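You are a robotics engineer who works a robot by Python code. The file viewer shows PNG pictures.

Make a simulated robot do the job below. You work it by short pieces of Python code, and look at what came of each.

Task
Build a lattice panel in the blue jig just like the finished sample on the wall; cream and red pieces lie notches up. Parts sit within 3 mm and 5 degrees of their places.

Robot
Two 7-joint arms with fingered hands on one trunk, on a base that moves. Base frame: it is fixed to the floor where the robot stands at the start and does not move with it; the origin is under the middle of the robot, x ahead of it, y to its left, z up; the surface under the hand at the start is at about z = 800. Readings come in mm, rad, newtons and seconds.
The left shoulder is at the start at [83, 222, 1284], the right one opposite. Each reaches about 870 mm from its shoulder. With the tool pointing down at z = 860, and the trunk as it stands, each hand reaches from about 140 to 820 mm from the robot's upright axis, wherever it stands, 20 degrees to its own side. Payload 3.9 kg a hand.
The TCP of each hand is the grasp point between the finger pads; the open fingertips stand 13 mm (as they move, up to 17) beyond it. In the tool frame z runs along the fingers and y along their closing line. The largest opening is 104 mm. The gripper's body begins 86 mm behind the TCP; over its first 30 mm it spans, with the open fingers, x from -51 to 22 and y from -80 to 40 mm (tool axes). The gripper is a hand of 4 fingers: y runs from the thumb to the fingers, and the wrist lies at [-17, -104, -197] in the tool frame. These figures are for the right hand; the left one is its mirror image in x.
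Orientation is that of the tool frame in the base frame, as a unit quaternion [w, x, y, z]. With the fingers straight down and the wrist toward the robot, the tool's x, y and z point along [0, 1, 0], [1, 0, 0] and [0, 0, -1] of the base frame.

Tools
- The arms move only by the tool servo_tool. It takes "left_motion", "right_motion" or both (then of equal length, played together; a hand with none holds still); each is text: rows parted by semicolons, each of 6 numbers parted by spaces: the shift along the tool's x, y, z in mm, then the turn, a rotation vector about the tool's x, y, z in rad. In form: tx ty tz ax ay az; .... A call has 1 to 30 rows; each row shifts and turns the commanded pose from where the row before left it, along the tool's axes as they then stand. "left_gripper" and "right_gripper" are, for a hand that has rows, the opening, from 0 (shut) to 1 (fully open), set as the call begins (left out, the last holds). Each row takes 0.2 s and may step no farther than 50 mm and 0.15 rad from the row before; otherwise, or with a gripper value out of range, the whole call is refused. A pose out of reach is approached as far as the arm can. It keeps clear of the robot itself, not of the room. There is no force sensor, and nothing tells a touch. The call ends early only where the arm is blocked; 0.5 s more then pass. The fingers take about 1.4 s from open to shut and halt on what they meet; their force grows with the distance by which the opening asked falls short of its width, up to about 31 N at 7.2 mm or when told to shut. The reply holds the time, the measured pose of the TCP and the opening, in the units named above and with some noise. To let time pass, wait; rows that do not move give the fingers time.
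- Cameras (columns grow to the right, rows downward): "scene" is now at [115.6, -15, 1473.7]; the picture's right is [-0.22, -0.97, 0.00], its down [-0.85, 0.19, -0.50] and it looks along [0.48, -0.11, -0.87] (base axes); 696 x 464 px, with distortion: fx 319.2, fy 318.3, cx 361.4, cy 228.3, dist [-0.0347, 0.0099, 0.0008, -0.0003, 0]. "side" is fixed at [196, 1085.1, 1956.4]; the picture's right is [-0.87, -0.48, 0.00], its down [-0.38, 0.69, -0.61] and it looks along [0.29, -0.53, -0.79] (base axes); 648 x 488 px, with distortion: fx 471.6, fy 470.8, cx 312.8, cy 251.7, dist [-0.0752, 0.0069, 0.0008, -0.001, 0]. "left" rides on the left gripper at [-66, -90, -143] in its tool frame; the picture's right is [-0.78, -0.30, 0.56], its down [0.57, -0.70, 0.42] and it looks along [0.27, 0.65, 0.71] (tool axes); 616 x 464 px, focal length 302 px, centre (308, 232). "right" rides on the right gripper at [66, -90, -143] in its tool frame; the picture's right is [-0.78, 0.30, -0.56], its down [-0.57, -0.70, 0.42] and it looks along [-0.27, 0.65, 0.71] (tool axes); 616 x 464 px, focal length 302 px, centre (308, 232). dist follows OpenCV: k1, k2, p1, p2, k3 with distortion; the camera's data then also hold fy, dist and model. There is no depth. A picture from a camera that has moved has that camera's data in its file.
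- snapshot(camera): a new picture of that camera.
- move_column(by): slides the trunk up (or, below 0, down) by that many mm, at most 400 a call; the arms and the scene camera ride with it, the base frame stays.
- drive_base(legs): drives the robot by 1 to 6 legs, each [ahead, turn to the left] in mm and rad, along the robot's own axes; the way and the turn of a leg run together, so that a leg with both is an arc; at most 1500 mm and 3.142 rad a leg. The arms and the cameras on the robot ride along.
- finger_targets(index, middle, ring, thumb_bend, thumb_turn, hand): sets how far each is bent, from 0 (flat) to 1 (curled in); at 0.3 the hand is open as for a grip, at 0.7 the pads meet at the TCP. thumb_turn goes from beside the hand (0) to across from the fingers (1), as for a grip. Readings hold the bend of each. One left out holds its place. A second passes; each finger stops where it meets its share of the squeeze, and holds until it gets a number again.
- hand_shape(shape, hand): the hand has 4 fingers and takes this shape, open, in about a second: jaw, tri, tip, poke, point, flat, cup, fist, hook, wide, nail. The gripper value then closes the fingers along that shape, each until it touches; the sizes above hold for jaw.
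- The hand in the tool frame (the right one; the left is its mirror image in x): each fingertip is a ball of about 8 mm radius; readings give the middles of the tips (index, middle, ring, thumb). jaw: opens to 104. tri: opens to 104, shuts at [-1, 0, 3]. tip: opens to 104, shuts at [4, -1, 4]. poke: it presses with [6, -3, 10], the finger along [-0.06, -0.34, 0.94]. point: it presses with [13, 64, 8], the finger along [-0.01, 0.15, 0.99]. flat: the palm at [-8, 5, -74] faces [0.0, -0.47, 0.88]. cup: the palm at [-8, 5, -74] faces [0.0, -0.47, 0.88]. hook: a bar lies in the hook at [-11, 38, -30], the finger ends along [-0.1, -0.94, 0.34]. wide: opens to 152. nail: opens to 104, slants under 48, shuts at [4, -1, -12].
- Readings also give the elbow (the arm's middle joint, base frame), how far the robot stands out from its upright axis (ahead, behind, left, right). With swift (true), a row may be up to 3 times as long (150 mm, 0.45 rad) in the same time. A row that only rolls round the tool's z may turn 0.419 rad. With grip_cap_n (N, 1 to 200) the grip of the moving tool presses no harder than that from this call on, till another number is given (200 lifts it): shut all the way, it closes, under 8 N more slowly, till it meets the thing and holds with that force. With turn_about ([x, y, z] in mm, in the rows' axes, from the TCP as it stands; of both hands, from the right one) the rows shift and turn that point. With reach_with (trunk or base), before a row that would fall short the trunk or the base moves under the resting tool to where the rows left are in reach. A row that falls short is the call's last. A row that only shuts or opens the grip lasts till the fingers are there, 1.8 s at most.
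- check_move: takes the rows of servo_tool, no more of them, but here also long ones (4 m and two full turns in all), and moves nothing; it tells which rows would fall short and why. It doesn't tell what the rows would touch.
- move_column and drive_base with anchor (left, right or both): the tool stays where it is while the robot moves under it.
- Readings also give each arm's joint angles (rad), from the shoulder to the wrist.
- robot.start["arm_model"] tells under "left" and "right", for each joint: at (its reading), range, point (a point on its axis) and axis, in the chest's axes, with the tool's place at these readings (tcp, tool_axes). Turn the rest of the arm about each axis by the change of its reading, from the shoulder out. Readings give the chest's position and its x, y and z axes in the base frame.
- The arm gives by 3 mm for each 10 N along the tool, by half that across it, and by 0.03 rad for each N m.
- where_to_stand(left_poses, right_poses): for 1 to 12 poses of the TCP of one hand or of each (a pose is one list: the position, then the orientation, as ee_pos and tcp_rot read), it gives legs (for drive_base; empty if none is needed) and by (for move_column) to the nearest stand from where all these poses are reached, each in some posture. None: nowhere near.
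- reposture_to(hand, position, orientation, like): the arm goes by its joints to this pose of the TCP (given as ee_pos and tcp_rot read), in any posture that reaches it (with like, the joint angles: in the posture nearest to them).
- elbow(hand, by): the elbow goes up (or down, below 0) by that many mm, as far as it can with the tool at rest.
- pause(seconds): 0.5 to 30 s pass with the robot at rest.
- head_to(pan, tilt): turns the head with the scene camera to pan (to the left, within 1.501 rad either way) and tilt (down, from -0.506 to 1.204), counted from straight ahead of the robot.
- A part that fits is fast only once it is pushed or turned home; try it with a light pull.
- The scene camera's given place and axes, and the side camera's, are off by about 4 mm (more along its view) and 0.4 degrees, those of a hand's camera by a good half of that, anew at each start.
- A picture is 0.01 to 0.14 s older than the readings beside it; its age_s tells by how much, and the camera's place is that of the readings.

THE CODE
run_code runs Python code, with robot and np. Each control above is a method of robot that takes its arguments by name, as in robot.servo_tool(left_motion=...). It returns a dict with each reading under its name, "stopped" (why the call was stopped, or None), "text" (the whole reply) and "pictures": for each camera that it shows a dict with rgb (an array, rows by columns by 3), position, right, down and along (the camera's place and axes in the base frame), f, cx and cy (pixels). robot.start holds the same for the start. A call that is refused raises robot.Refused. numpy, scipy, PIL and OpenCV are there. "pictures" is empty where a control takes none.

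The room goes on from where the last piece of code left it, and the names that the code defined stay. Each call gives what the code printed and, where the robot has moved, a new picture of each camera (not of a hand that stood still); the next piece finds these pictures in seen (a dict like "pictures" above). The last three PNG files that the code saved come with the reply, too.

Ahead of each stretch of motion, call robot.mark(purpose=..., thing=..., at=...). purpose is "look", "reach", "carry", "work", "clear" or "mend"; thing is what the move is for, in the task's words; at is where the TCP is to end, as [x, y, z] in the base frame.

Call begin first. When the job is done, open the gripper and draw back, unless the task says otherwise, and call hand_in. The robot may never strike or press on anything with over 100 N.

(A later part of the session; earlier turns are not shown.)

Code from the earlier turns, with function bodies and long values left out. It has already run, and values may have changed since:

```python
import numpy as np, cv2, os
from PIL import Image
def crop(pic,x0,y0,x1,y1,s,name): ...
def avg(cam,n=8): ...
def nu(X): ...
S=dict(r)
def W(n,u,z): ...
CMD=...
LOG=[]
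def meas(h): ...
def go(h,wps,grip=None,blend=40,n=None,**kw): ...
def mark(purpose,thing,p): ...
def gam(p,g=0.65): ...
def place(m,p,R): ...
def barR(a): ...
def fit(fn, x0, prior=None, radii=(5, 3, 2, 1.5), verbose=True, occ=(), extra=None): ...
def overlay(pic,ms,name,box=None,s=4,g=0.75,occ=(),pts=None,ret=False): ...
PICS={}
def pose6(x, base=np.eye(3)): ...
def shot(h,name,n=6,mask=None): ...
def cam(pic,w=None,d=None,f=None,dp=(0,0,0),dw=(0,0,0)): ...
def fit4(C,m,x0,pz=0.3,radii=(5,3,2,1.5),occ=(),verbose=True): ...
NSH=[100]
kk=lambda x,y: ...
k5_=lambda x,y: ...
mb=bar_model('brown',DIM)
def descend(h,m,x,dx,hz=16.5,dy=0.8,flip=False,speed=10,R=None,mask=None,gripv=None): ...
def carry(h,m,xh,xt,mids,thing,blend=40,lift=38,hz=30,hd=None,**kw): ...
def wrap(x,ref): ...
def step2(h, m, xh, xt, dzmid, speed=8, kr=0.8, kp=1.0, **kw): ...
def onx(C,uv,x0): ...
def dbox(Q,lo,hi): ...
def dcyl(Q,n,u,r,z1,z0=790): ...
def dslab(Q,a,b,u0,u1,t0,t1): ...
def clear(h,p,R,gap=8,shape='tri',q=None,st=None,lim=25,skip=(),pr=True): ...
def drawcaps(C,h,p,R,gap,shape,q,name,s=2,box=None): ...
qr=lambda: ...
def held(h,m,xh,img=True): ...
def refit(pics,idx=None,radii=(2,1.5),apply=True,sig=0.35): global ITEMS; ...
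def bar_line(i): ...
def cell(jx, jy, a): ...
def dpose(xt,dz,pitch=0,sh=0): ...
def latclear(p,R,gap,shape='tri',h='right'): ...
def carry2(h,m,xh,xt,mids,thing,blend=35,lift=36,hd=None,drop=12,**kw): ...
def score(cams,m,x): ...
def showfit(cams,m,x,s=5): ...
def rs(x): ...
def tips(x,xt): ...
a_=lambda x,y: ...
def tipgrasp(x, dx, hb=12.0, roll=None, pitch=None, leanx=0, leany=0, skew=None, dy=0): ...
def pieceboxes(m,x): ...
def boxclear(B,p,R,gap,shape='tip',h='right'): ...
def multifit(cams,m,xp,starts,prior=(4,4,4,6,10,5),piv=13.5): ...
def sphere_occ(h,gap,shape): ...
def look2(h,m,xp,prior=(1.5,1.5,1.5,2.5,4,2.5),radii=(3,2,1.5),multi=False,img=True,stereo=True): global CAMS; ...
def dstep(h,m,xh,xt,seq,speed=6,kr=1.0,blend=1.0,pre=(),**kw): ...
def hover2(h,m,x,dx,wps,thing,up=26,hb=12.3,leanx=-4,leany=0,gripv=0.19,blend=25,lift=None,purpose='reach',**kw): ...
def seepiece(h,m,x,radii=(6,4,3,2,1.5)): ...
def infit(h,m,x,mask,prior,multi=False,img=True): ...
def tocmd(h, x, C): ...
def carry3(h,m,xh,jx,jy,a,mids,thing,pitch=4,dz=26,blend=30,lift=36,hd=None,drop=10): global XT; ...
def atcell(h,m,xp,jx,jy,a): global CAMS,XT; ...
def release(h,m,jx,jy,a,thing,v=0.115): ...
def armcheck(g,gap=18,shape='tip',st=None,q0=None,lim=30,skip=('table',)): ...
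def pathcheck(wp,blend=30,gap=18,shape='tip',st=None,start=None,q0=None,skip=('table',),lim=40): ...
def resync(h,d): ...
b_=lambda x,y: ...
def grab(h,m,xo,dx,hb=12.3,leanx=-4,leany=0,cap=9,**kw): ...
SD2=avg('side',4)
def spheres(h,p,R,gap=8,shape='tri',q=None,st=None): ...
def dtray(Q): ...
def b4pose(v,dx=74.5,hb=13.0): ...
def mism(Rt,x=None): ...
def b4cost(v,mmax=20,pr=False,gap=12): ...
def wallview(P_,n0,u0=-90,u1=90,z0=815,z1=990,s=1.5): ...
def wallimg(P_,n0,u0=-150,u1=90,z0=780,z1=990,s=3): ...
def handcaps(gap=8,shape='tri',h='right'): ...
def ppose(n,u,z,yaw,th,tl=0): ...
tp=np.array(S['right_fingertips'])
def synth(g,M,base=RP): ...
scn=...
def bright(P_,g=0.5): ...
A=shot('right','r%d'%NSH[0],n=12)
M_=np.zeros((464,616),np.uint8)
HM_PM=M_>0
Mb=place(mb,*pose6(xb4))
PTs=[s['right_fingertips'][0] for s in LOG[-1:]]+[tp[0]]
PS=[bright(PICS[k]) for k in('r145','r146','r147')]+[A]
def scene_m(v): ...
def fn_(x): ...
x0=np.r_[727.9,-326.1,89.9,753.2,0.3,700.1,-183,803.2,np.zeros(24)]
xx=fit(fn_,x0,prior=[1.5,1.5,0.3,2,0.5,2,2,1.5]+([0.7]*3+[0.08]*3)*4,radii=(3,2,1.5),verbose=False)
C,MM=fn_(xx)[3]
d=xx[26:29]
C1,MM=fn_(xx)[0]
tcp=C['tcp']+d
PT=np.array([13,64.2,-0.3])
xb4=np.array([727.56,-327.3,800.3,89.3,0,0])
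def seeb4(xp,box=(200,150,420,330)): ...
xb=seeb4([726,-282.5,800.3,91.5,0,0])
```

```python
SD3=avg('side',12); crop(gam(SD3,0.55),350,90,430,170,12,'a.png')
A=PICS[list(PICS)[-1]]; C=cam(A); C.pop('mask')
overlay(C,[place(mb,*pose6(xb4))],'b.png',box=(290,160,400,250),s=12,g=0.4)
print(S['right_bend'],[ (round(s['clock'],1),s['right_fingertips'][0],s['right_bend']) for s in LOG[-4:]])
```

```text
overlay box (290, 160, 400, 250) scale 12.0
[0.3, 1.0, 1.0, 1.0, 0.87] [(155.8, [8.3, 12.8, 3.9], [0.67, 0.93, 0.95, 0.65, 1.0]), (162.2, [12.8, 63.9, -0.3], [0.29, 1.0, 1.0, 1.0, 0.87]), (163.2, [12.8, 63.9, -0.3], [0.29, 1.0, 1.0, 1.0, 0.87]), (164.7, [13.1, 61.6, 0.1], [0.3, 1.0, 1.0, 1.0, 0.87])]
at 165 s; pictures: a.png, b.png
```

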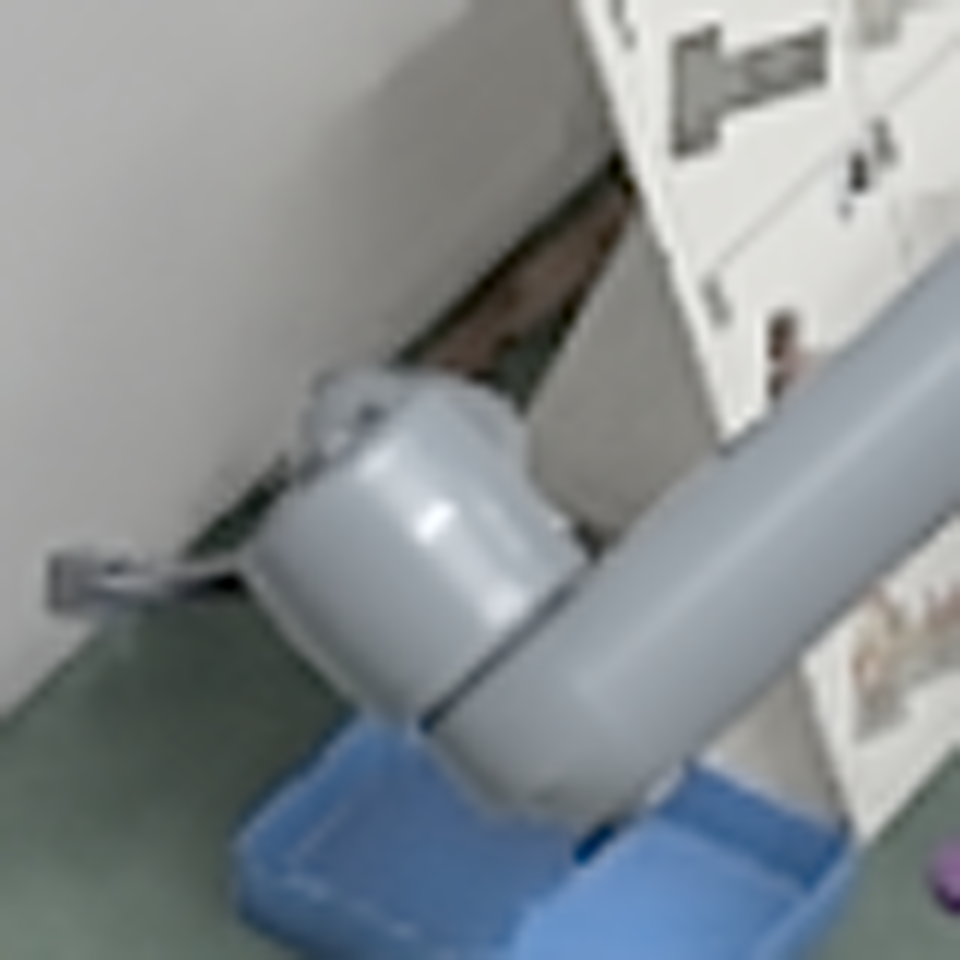

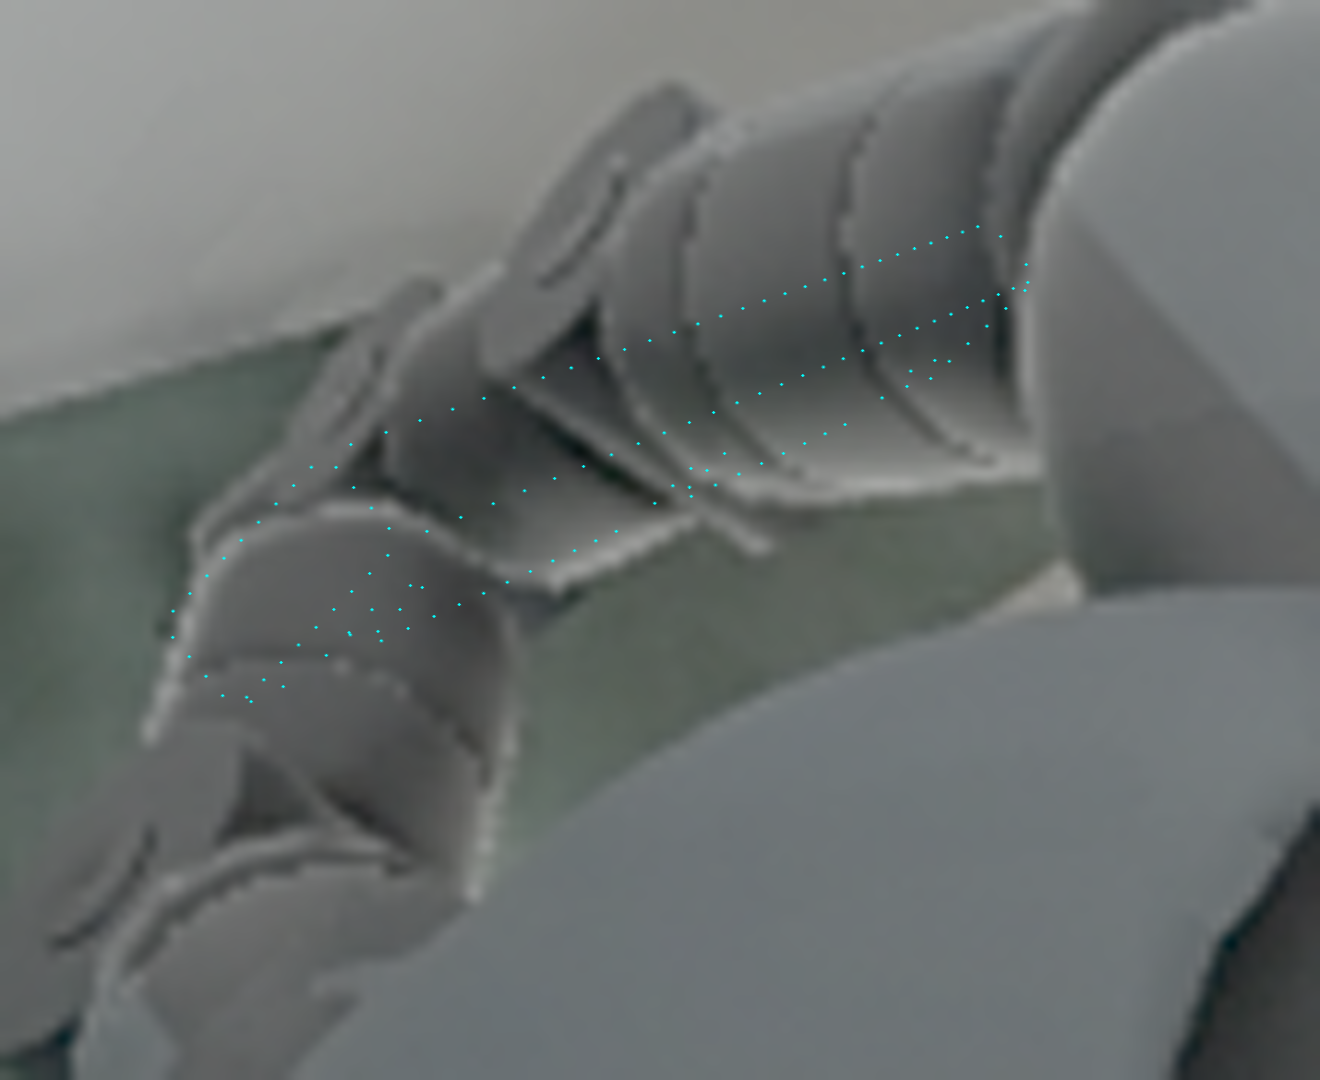

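```python
cr=lambda P_:cv2.resize(gam(P_,0.5)[100:130,378:408],None,fx=22,fy=22,interpolation=cv2.INTER_CUBIC)
Image.fromarray(np.hstack([cr(SD2),cr(SD3)])).save('a.png')
a=SD2['f32'][100:122,385:404].mean(2); b=SD3['f32'][100:122,385:404].mean(2)
print(np.round(a[8:20,4:16]).astype(int)); print(np.round(b[8:20,4:16]).astype(int))
```

```text
[[62 57 54 51 44 29 12  6  8 13 16 16]
 [57 54 52 45 27  6  6  8 20 18 16 10]
 [54 54 43 31  4  4  6 17 19 18 16  6]
 [51 42 29  2  4 10 21 22 20 23 16 23]
 [42 28  1  3 16 27 24 22 25 22 13 40]
 [24  2  3 10 24 29 26 24 22 13 25 72]
 [ 2  2  8 14 21 25 24 24 14  6 60 80]
 [ 1  8 12 15 21 23 21 13  4 26 80 75]
 [11 13 14 20 22 20 19  8  2 68 79 74]
 [17 16 19 16 16 11 10  5 28 80 74 73]
 [16 21 10  3 10  9 10  6 70 79 74 72]
 [19 20  7 11 12 13 12 34 76 75 74 74]]
[[60 56 53 51 45 29 12  6  8 12 17 17]
 [55 53 51 45 29  6  5  8 17 18 15  9]
 [52 52 41 31  3  4 13 20 20 20 16  7]
 [49 40 27  2  5 12 23 24 21 21 15 22]
 [39 27  2  4 14 26 25 22 24 21 11 39]
 [24  1  3  9 19 25 26 26 23 13 24 70]
 [ 3  3  8  8 16 23 25 23 11  8 57 76]
 [ 2 10 10 10 19 24 22 13  2 24 77 72]
 [10 14 14 18 22 19 12  6  2 65 76 70]
 [16 15 18 15 16 10  8  4 27 78 72 69]
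 [16 19  8  3  8  7  8  5 68 77 71 70]
 [19 16  7 10 10 10 10 33 75 73 71 72]]
at 165 s; pictures: a.png
```

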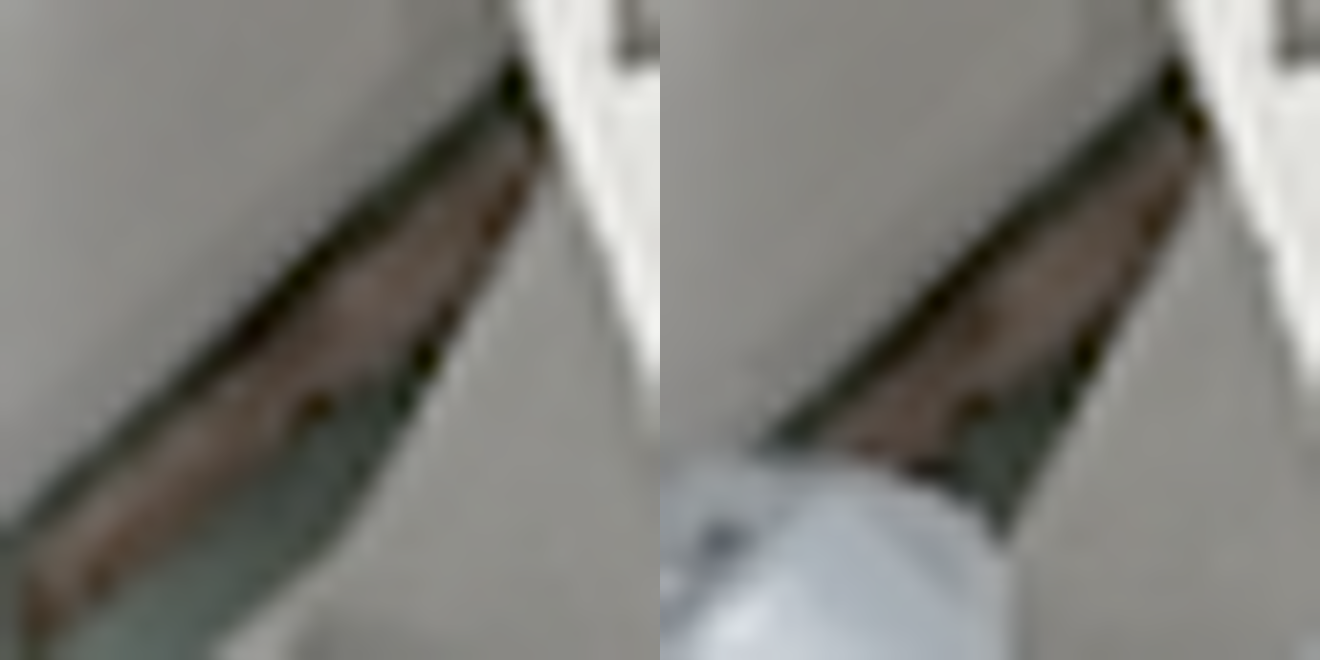

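```python
PT=np.array([13,62.8,0.]); _HC={}
mark('mend','brown bar',ppose(728.3,-265,821.5,-65,17)[0])
go('right',[ppose(725,-225,831,-65,17)+(15,),ppose(728.3,-263,832,-65,17)+(20,),ppose(728.3,-265,828,-65,17)+(6,),ppose(728.3,-265,821.6,-65,17)+(3,)],blend=4)
xb=seeb4(xb4); print(S['right_bend'])
```

```text
right t 166.5 nu [ 691.2 -216.   803.5] yaw -64.93 err [0.1 0.1 0.3] rot [-0.12  0.03  0.05] gap 0.0 stopped None
   tips [[13.8, 64.0, -1.1], [-11.5, -7.3, -56.5], [-29.9, -9.8, -60.8], [18.9, 31.0, -25.9]] q [-0.044, 1.218, -0.7, 1.548, 0.396, -1.546, 2.457] elbow [ 406.7 -285.9 1160. ] chest [-0.2, 1.9, 1277.8]
fit n [25] rms 0.74 x [727.29, -326.84, 800.15, 88.87, -1.37, 0.16] sd [0.23, 0.9, 0.47, 0.17, 0.98, 0.27]
overlay box (200, 150, 420, 330) scale 6.0
tip in bar [61.9 -1.4 23.7]
[0.28, 1.0, 1.0, 1.0, 0.87]
at 167 s; pictures: scene, right, side, a.png
```

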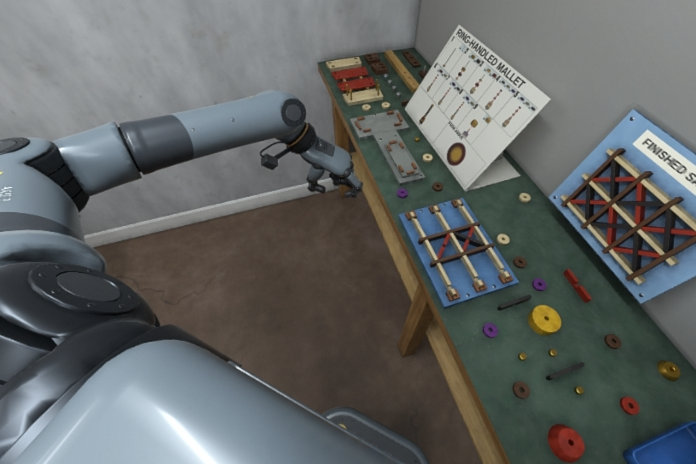

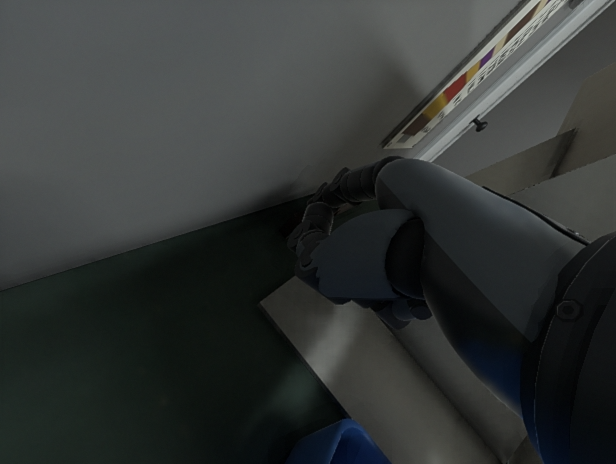

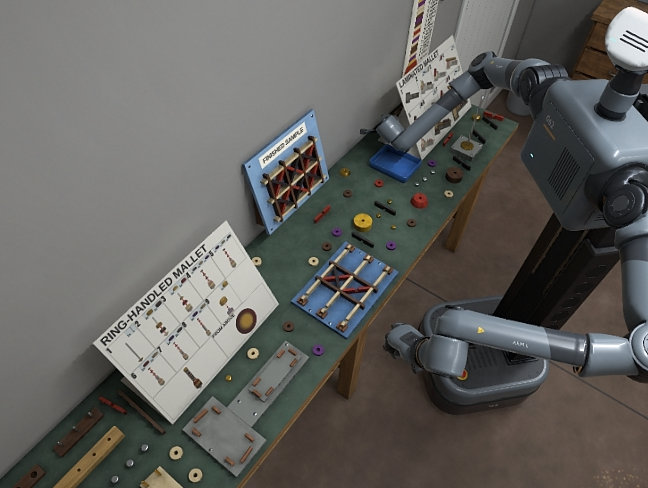

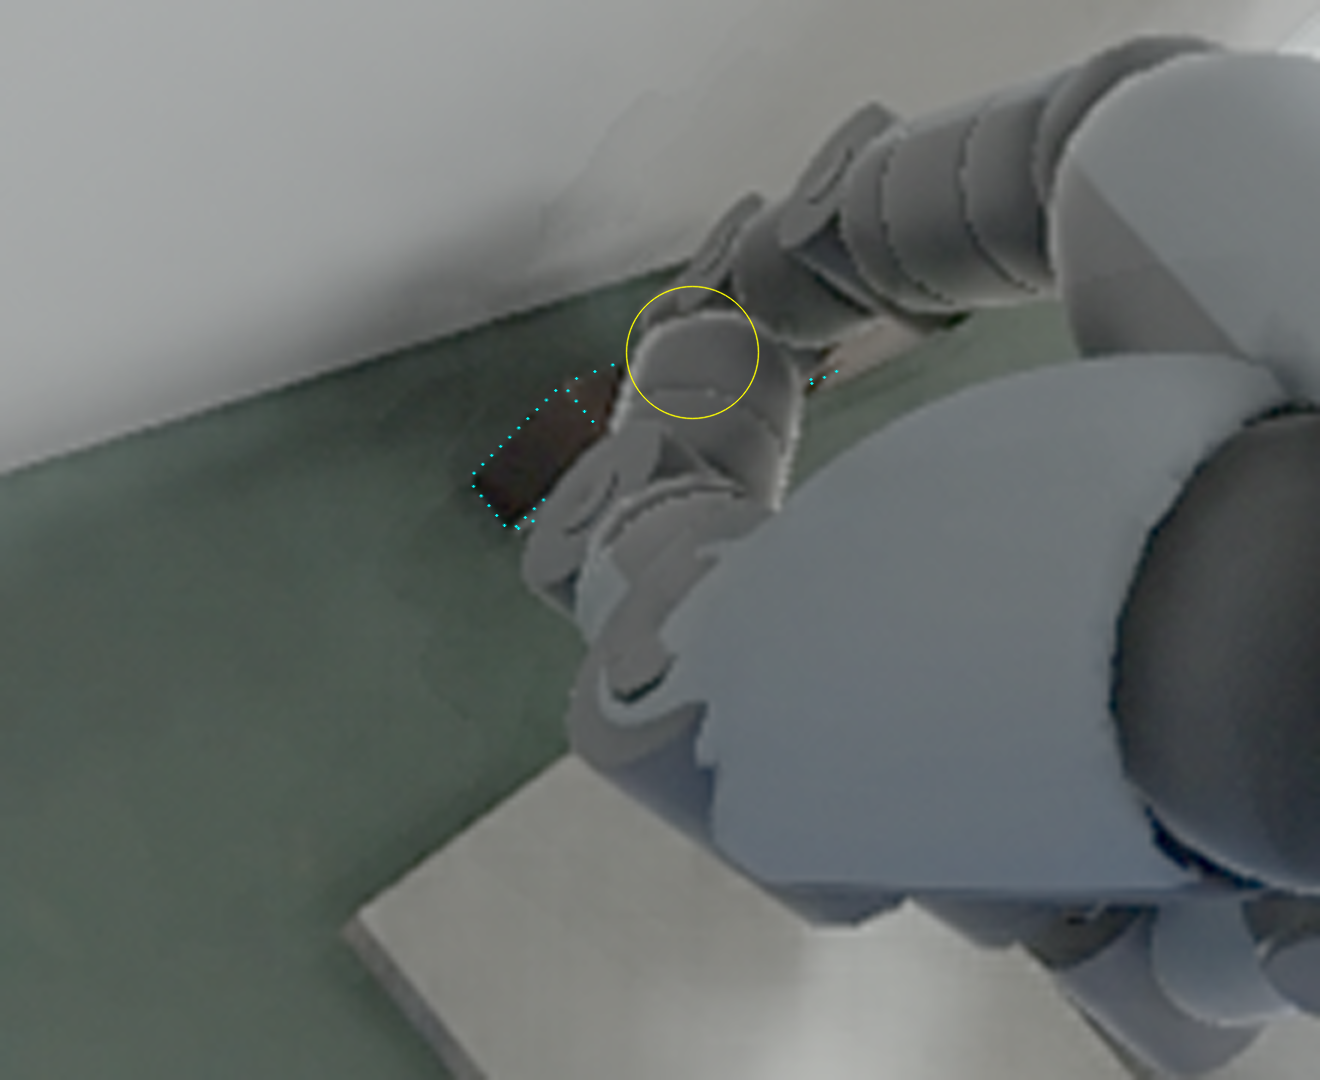

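```python
mark('work','brown bar',ppose(682,-8,821.6,-58,14)[0])
go('right',[ppose(726.6,-250,821.6,-65,17)+(6,)])
xp=xb.copy(); xp[1]+=12; xp[0]-=0.8; xp[3]+=0.6
xb1=seeb4(xp); print(S['right_bend'])
```

```text
right t 167.8 nu [ 688.2 -199.8  804.9] yaw -64.93 err [-1.3  1.2  1.7] rot [-0.23  0.01  0.04] gap 0.0 stopped None
   tips [[12.6, 64.0, 0.2], [-11.5, -7.3, -56.5], [-29.9, -9.8, -60.8], [18.9, 31.0, -25.9]] q [-0.016, 1.194, -0.707, 1.552, 0.387, -1.585, 2.457] elbow [ 404.5 -276.5 1152.4] chest [-0.3, 1.6, 1277.8]
fit n [22] rms 0.71 x [726.03, -315.42, 800.01, 88.94, -2.56, 0.31] sd [0.3, 0.91, 0.47, 0.23, 0.99, 0.27]
overlay box (200, 150, 420, 330) scale 6.0
tip in bar [64.3 -0.1 23.2]
[0.28, 1.0, 1.0, 1.0, 0.87]
at 168 s; pictures: scene, right, side, a.png
```

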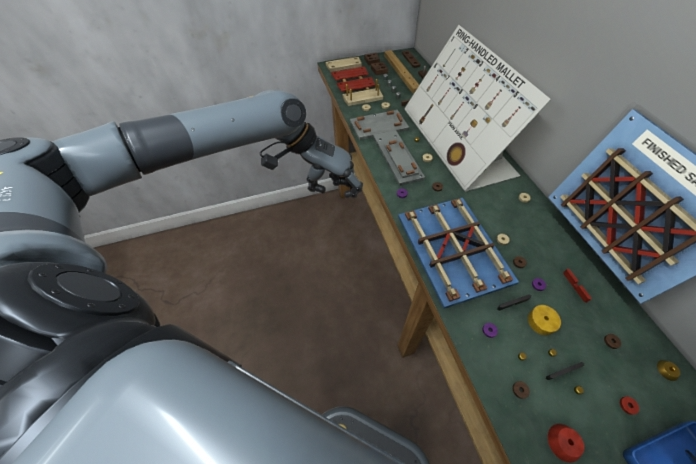

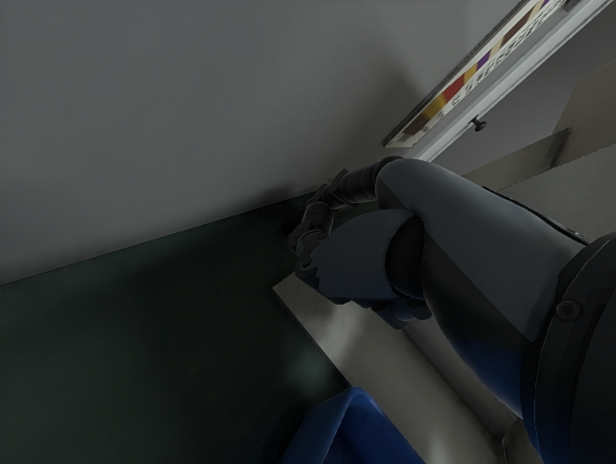

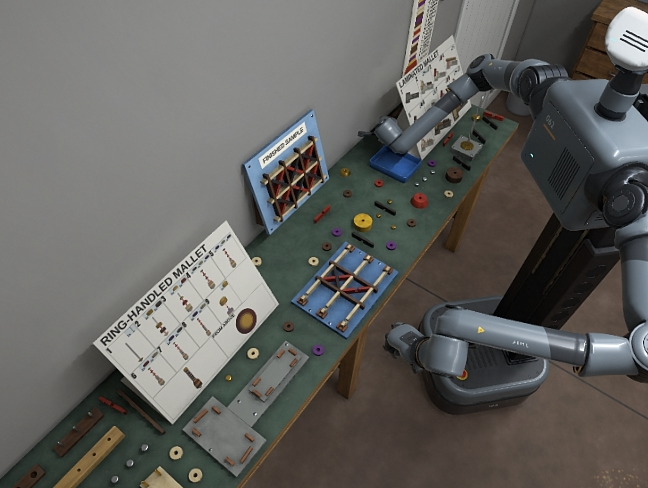

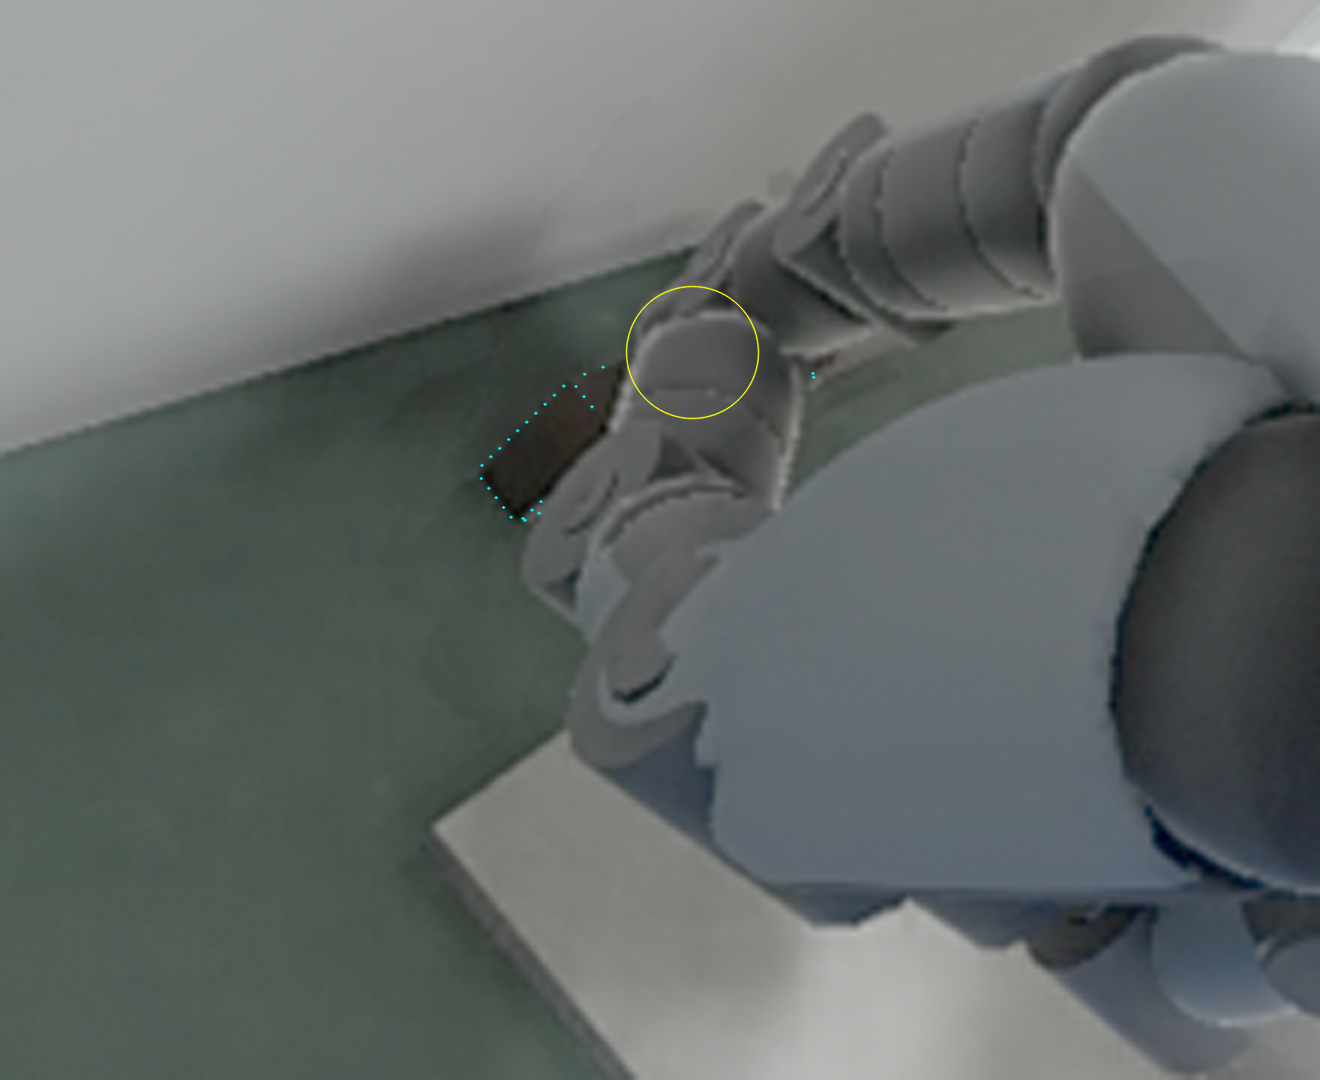

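```python
go('right',[ppose(715,-160,821.6,-61,16.5)+(16,)])
xp=np.array([719,-226,800.3,93,0,0]); xb2=seeb4(xp); print(S['right_bend'])
SD3=avg('side',6); M=place(mb,*pose6(xb2)); overlay(SD3,[M],'b.png',box=(335,95,415,175),s=12,g=0.55)
```

```text
right t 169.6 nu [ 673.8 -113.6  806. ] yaw -60.91 err [-0.6  0.1  2.2] rot [-0.18  0.28 -0.01] gap 96.2 stopped None
   tips [[13.5, 61.6, 0.3], [-11.5, -7.3, -56.5], [-29.9, -9.8, -60.8], [18.9, 31.0, -25.9]] q [0.11, 1.068, -0.759, 1.58, 0.316, -1.719, 2.433] elbow [ 412.9 -244.5 1124.2] chest [-0.4, 1.7, 1277.8]
fit n [16] rms 0.54 x [718.93, -230.23, 800.43, 93.19, -0.51, 0.01] sd [0.35, 0.97, 0.48, 0.25, 0.91, 0.29]
overlay box (200, 150, 420, 330) scale 6.0
tip in bar [71.5 -0.  21.8]
[0.3, 1.0, 1.0, 1.0, 0.87]
overlay box (335, 95, 415, 175) scale 12.0
at 170 s; pictures: scene, right, side, a.png, b.png
```

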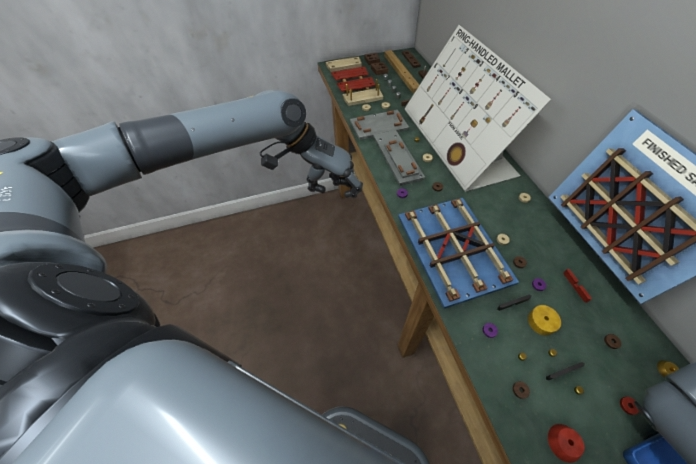

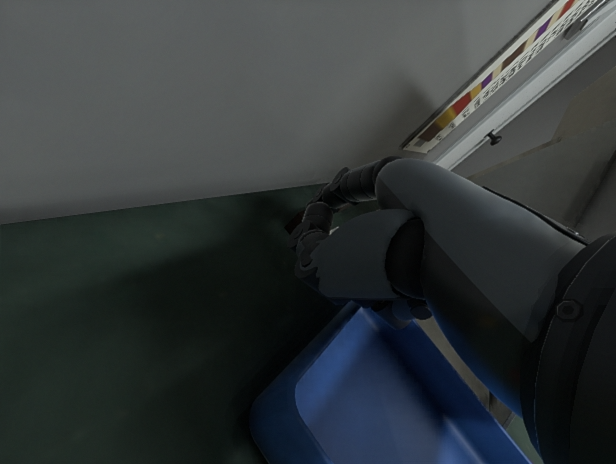

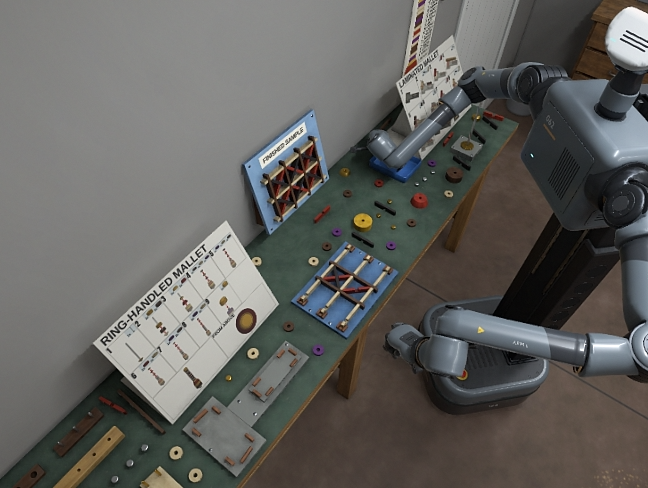

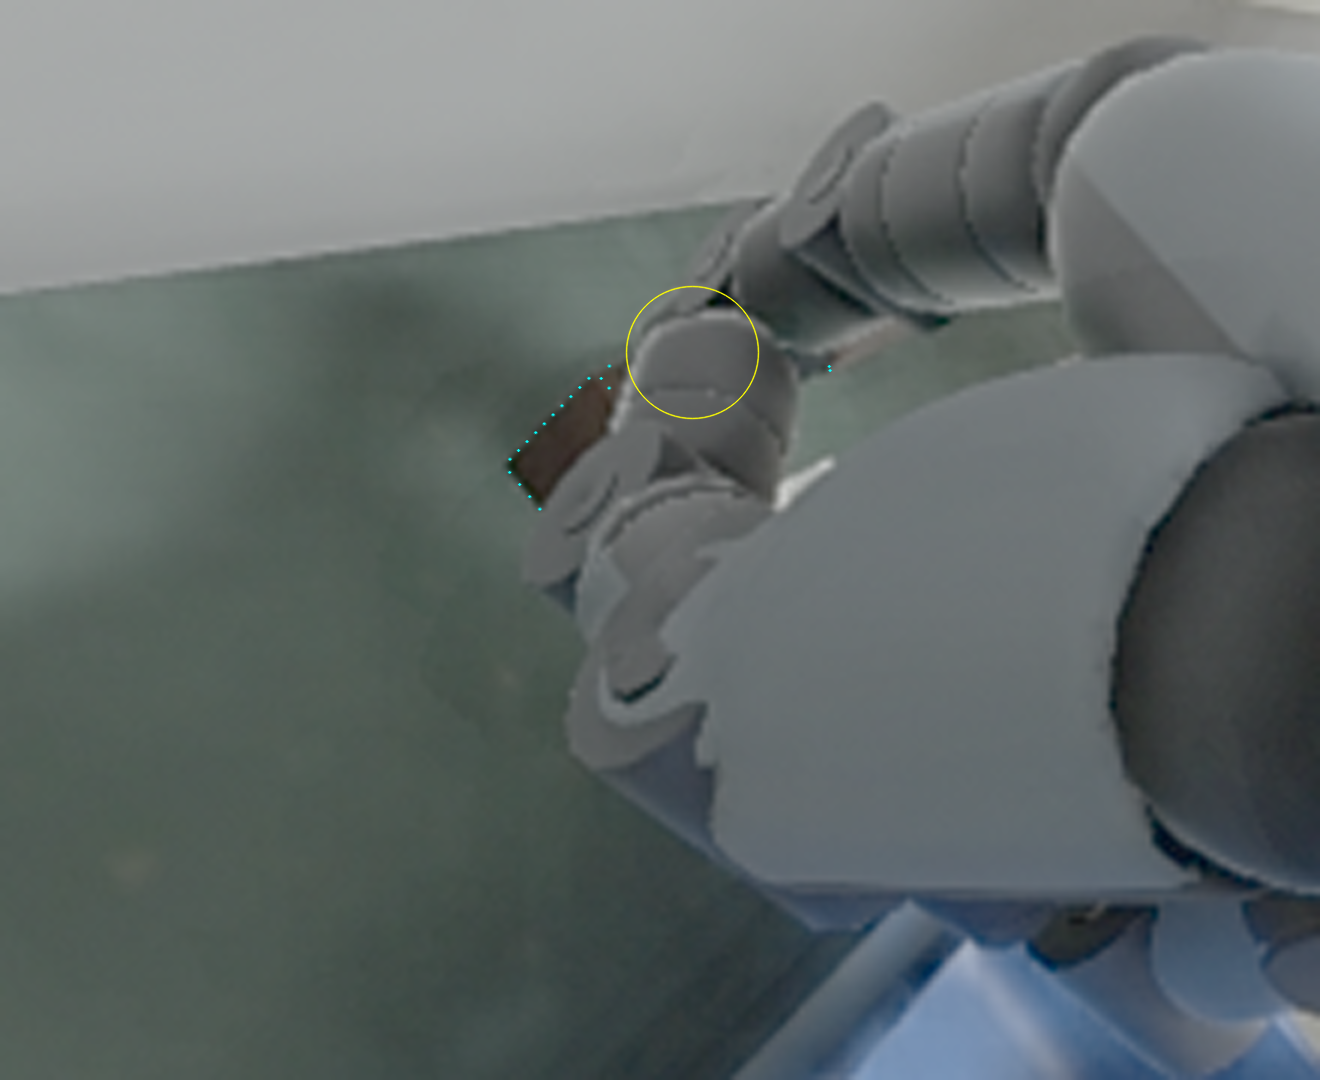

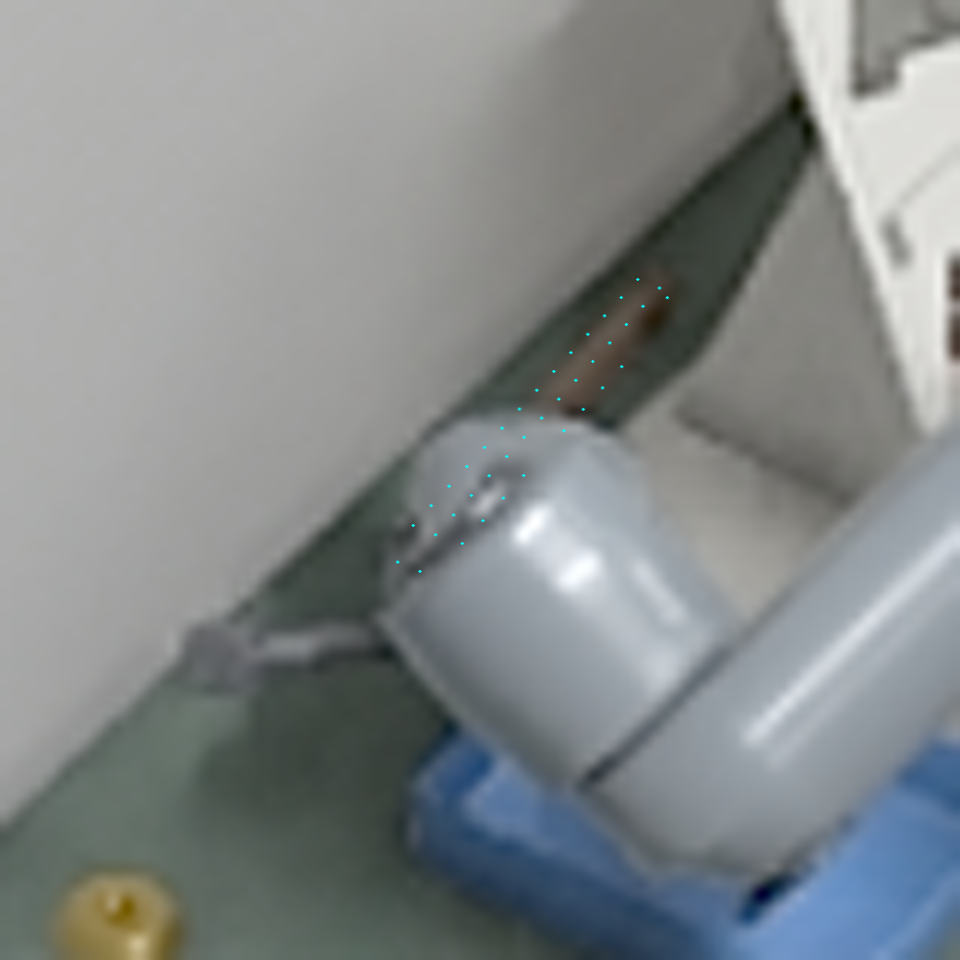

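```python
go('right',[ppose(714.5,-157,820.2,-61,16.5)+(4,),ppose(701,-85,820.0,-57.5,15.5)+(14,)],blend=2)
xp=np.array([710,-157,800.3,97,0,0]); xb3=seeb4(xp); print(S['right_bend'])
SD3=avg('side',6); M=place(mb,*pose6(xb3)); overlay(SD3,[M],'b.png',box=(325,100,405,180),s=12,g=0.55)
```

```text
right t 171.5 nu [656.2 -40.6 804. ] yaw -57.17 err [-1.3  0.4  0.8] rot [0.21 0.44 0.24] gap 96.2 stopped None
   tips [[13.5, 61.6, 0.3], [-11.5, -7.3, -56.5], [-29.9, -9.8, -60.8], [18.9, 31.0, -25.9]] q [0.22, 0.958, -0.826, 1.574, 0.281, -1.794, 2.423] elbow [ 416.8 -208.8 1100.7] chest [0.1, 1.5, 1277.3]
fit n [3] rms 0.18 x [709.78, -156.72, 800.28, 97.28, -0.27, 0.01] sd [1.66, 1.66, 0.49, 1.18, 2.61, 0.29]
overlay box (200, 150, 420, 330) scale 6.0
tip in bar [74.1 -0.2 19.3]
[0.3, 1.0, 1.0, 1.0, 0.87]
overlay box (325, 100, 405, 180) scale 12.0
at 171 s; pictures: scene, right, side, a.png, b.png
```

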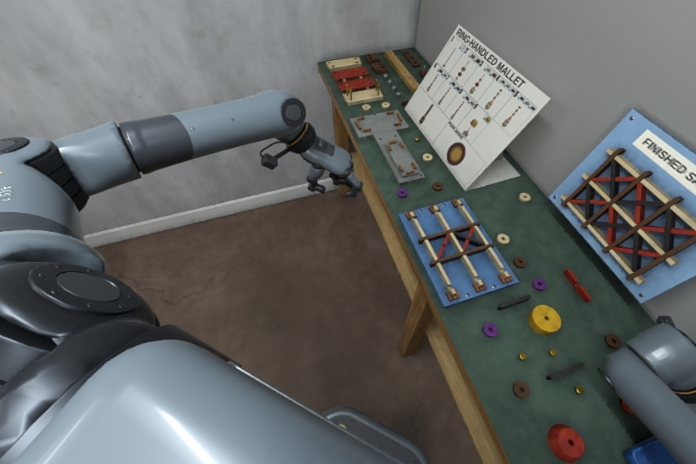

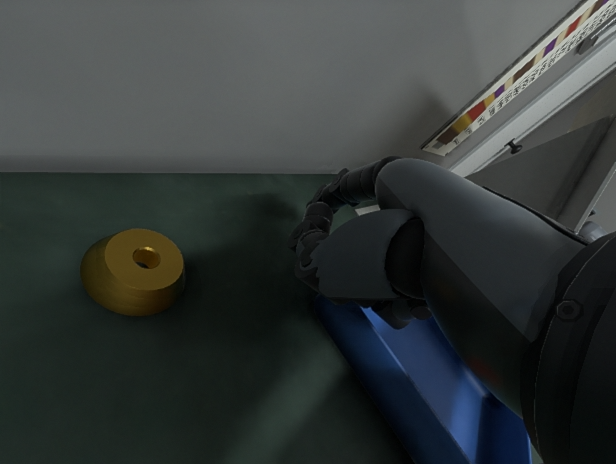

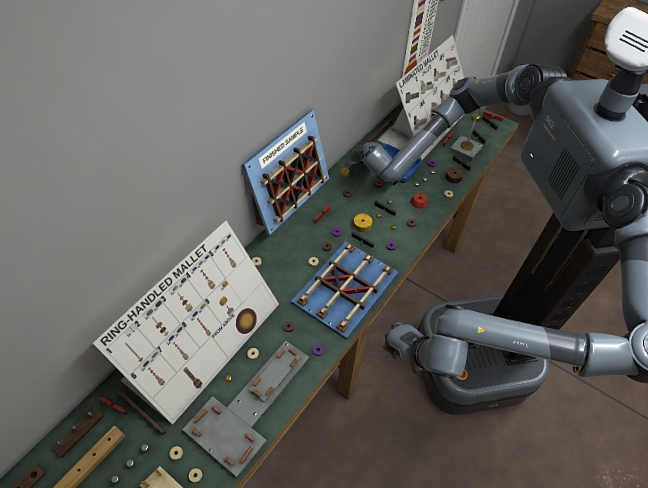

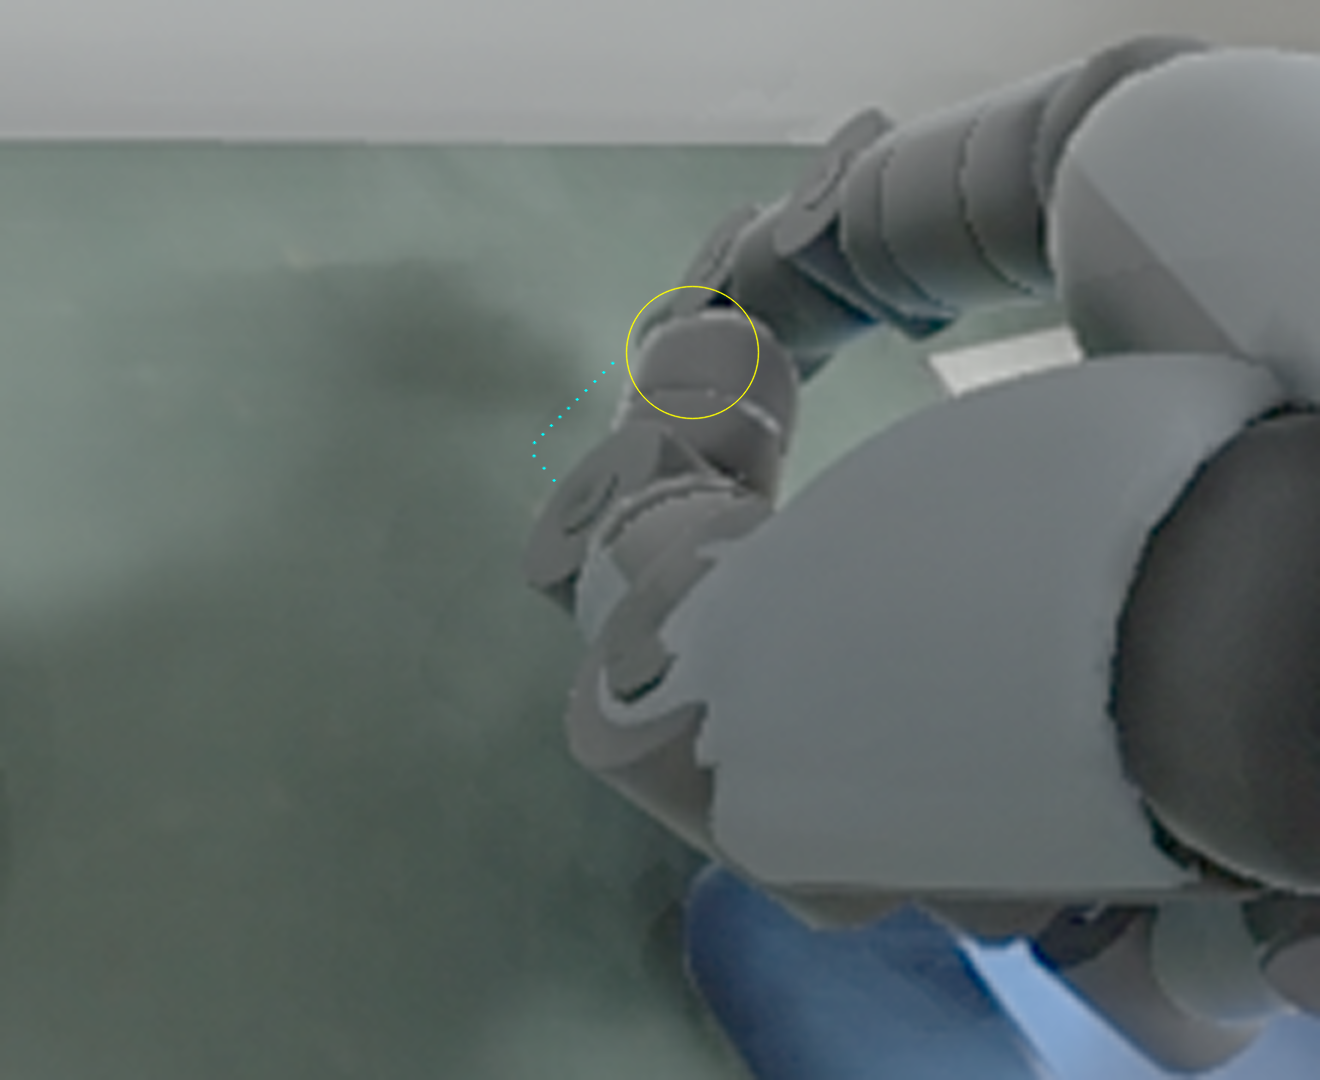

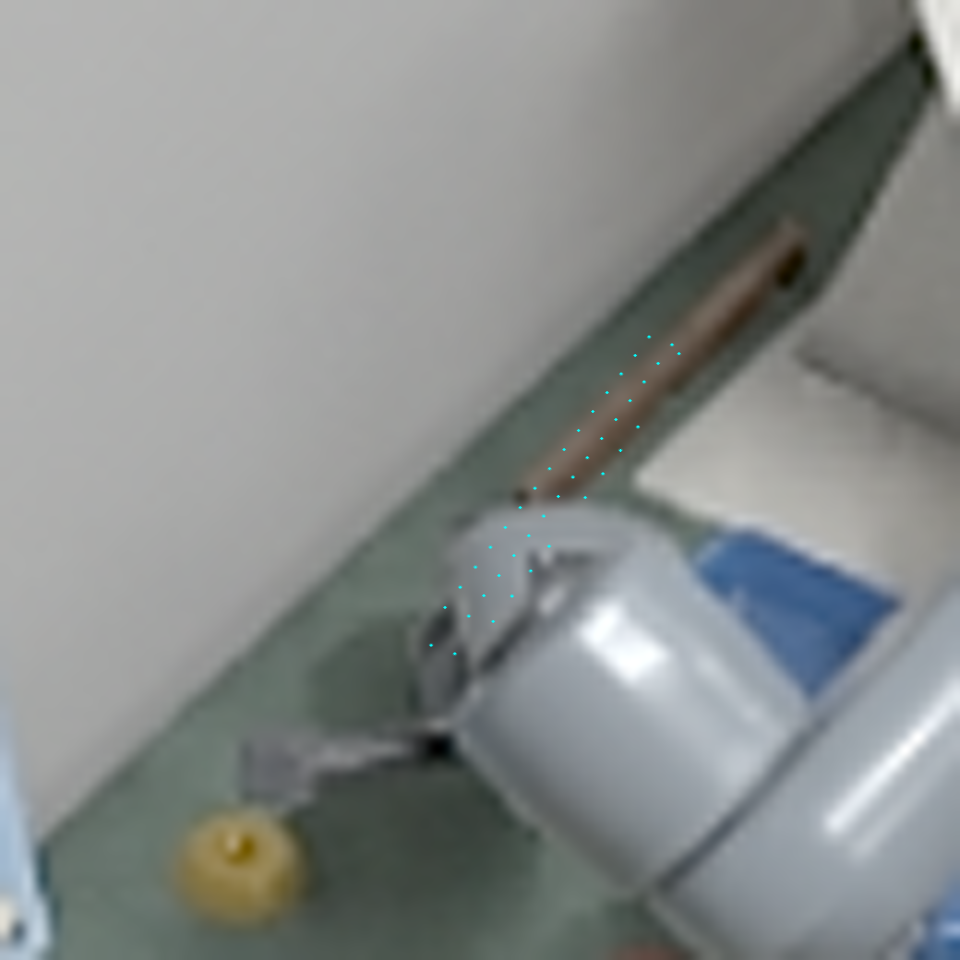

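```python
def sidecam(P_,duv): 
    q=dict(P_); q['cx']=P_['cx']+duv[0]; q['cy']=P_['cy']+duv[1]; q['src']=P_; return q
bright(SD2); bright(SD3)
occ=[(W(690,-345,900),barR(0),np.array([1,1,1.]))]
SD2['mask']=np.ones((488,648),bool); SD2['mask'][108:132,376:396]=False
duv=fit(lambda x:[(sidecam(SD2,x),place(mb,*pose6(xb4)))],[0,0],prior=[1.5,1.5],radii=(2,1.5))
SD3['mask']=np.ones((488,648),bool); SD3['mask'][112:141,360:396]=False
xs_=fit4(sidecam(SD3,duv),mb,[716,-230,800.3,90.5],pz=0.1,radii=(2,1.5))
overlay(sidecam(SD3,duv),[place(mb,*pose6(xs_))],'b.png',box=(350,105,405,160),s=16,g=0.55)
p,R=pose6(xs_); t=nu(p+R@[46,0,0]); print(t)
mark('mend','brown bar',ppose(t[0],t[1],822,-63,17)[0])
wps=[ppose(703,-92,836,-58,15.5)+(15,),ppose(t[0]-1,t[1]+15,840,-63,17)+(30,),ppose(t[0],t[1],834,-63,17)+(10,)]
pathcheck(wps,10,0,'point'); go('right',wps,blend=10)
xb=seeb4(xs_)
```

```text
fit n [22] rms 0.83 x [0.37, 0.0] sd [0.28, 0.3]
fit n [32] rms 0.44 x [715.11, -228.05, 800.3, 90.61] sd [0.33, 3.15, 0.1, 0.37]
overlay box (350, 105, 405, 160) scale 16.0
[ 714.6 -182.1  800.3]
6 rows; end q [ 0.07  1.11 -0.72  1.61  0.34 -1.72  2.44] e 0.1 {'wall': (30.2, 'index', [676.0, -134.0, 816.0]), 'tray': (10.5, 'middle', [658.0, -44.0, 810.0]), 'foot': (25.7, 'index', [676.0, -134.0, 816.0])}
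right t 172.9 nu [ 674.3 -133.2  814.5] yaw -62.99 err [-1.4  1.3 -1.1] rot [ 0.44 -0.05  0.07] gap 96.2 stopped None
   tips [[13.5, 61.6, 0.3], [-11.5, -7.3, -56.5], [-29.9, -9.8, -60.8], [18.9, 31.0, -25.9]] q [0.065, 1.112, -0.717, 1.616, 0.344, -1.719, 2.447] elbow [ 409.5 -254.5 1136.8] chest [0.2, 1.6, 1277.6]
fit n [58] rms 0.60 x [715.06, -228.84, 800.12, 90.58, -0.58, 0.23] sd [0.16, 0.68, 0.44, 0.09, 0.42, 0.24]
overlay box (200, 150, 420, 330) scale 6.0
tip in bar [48.6  0.3 32.7]
at 173 s; pictures: scene, right, side, b.png, a.png
```

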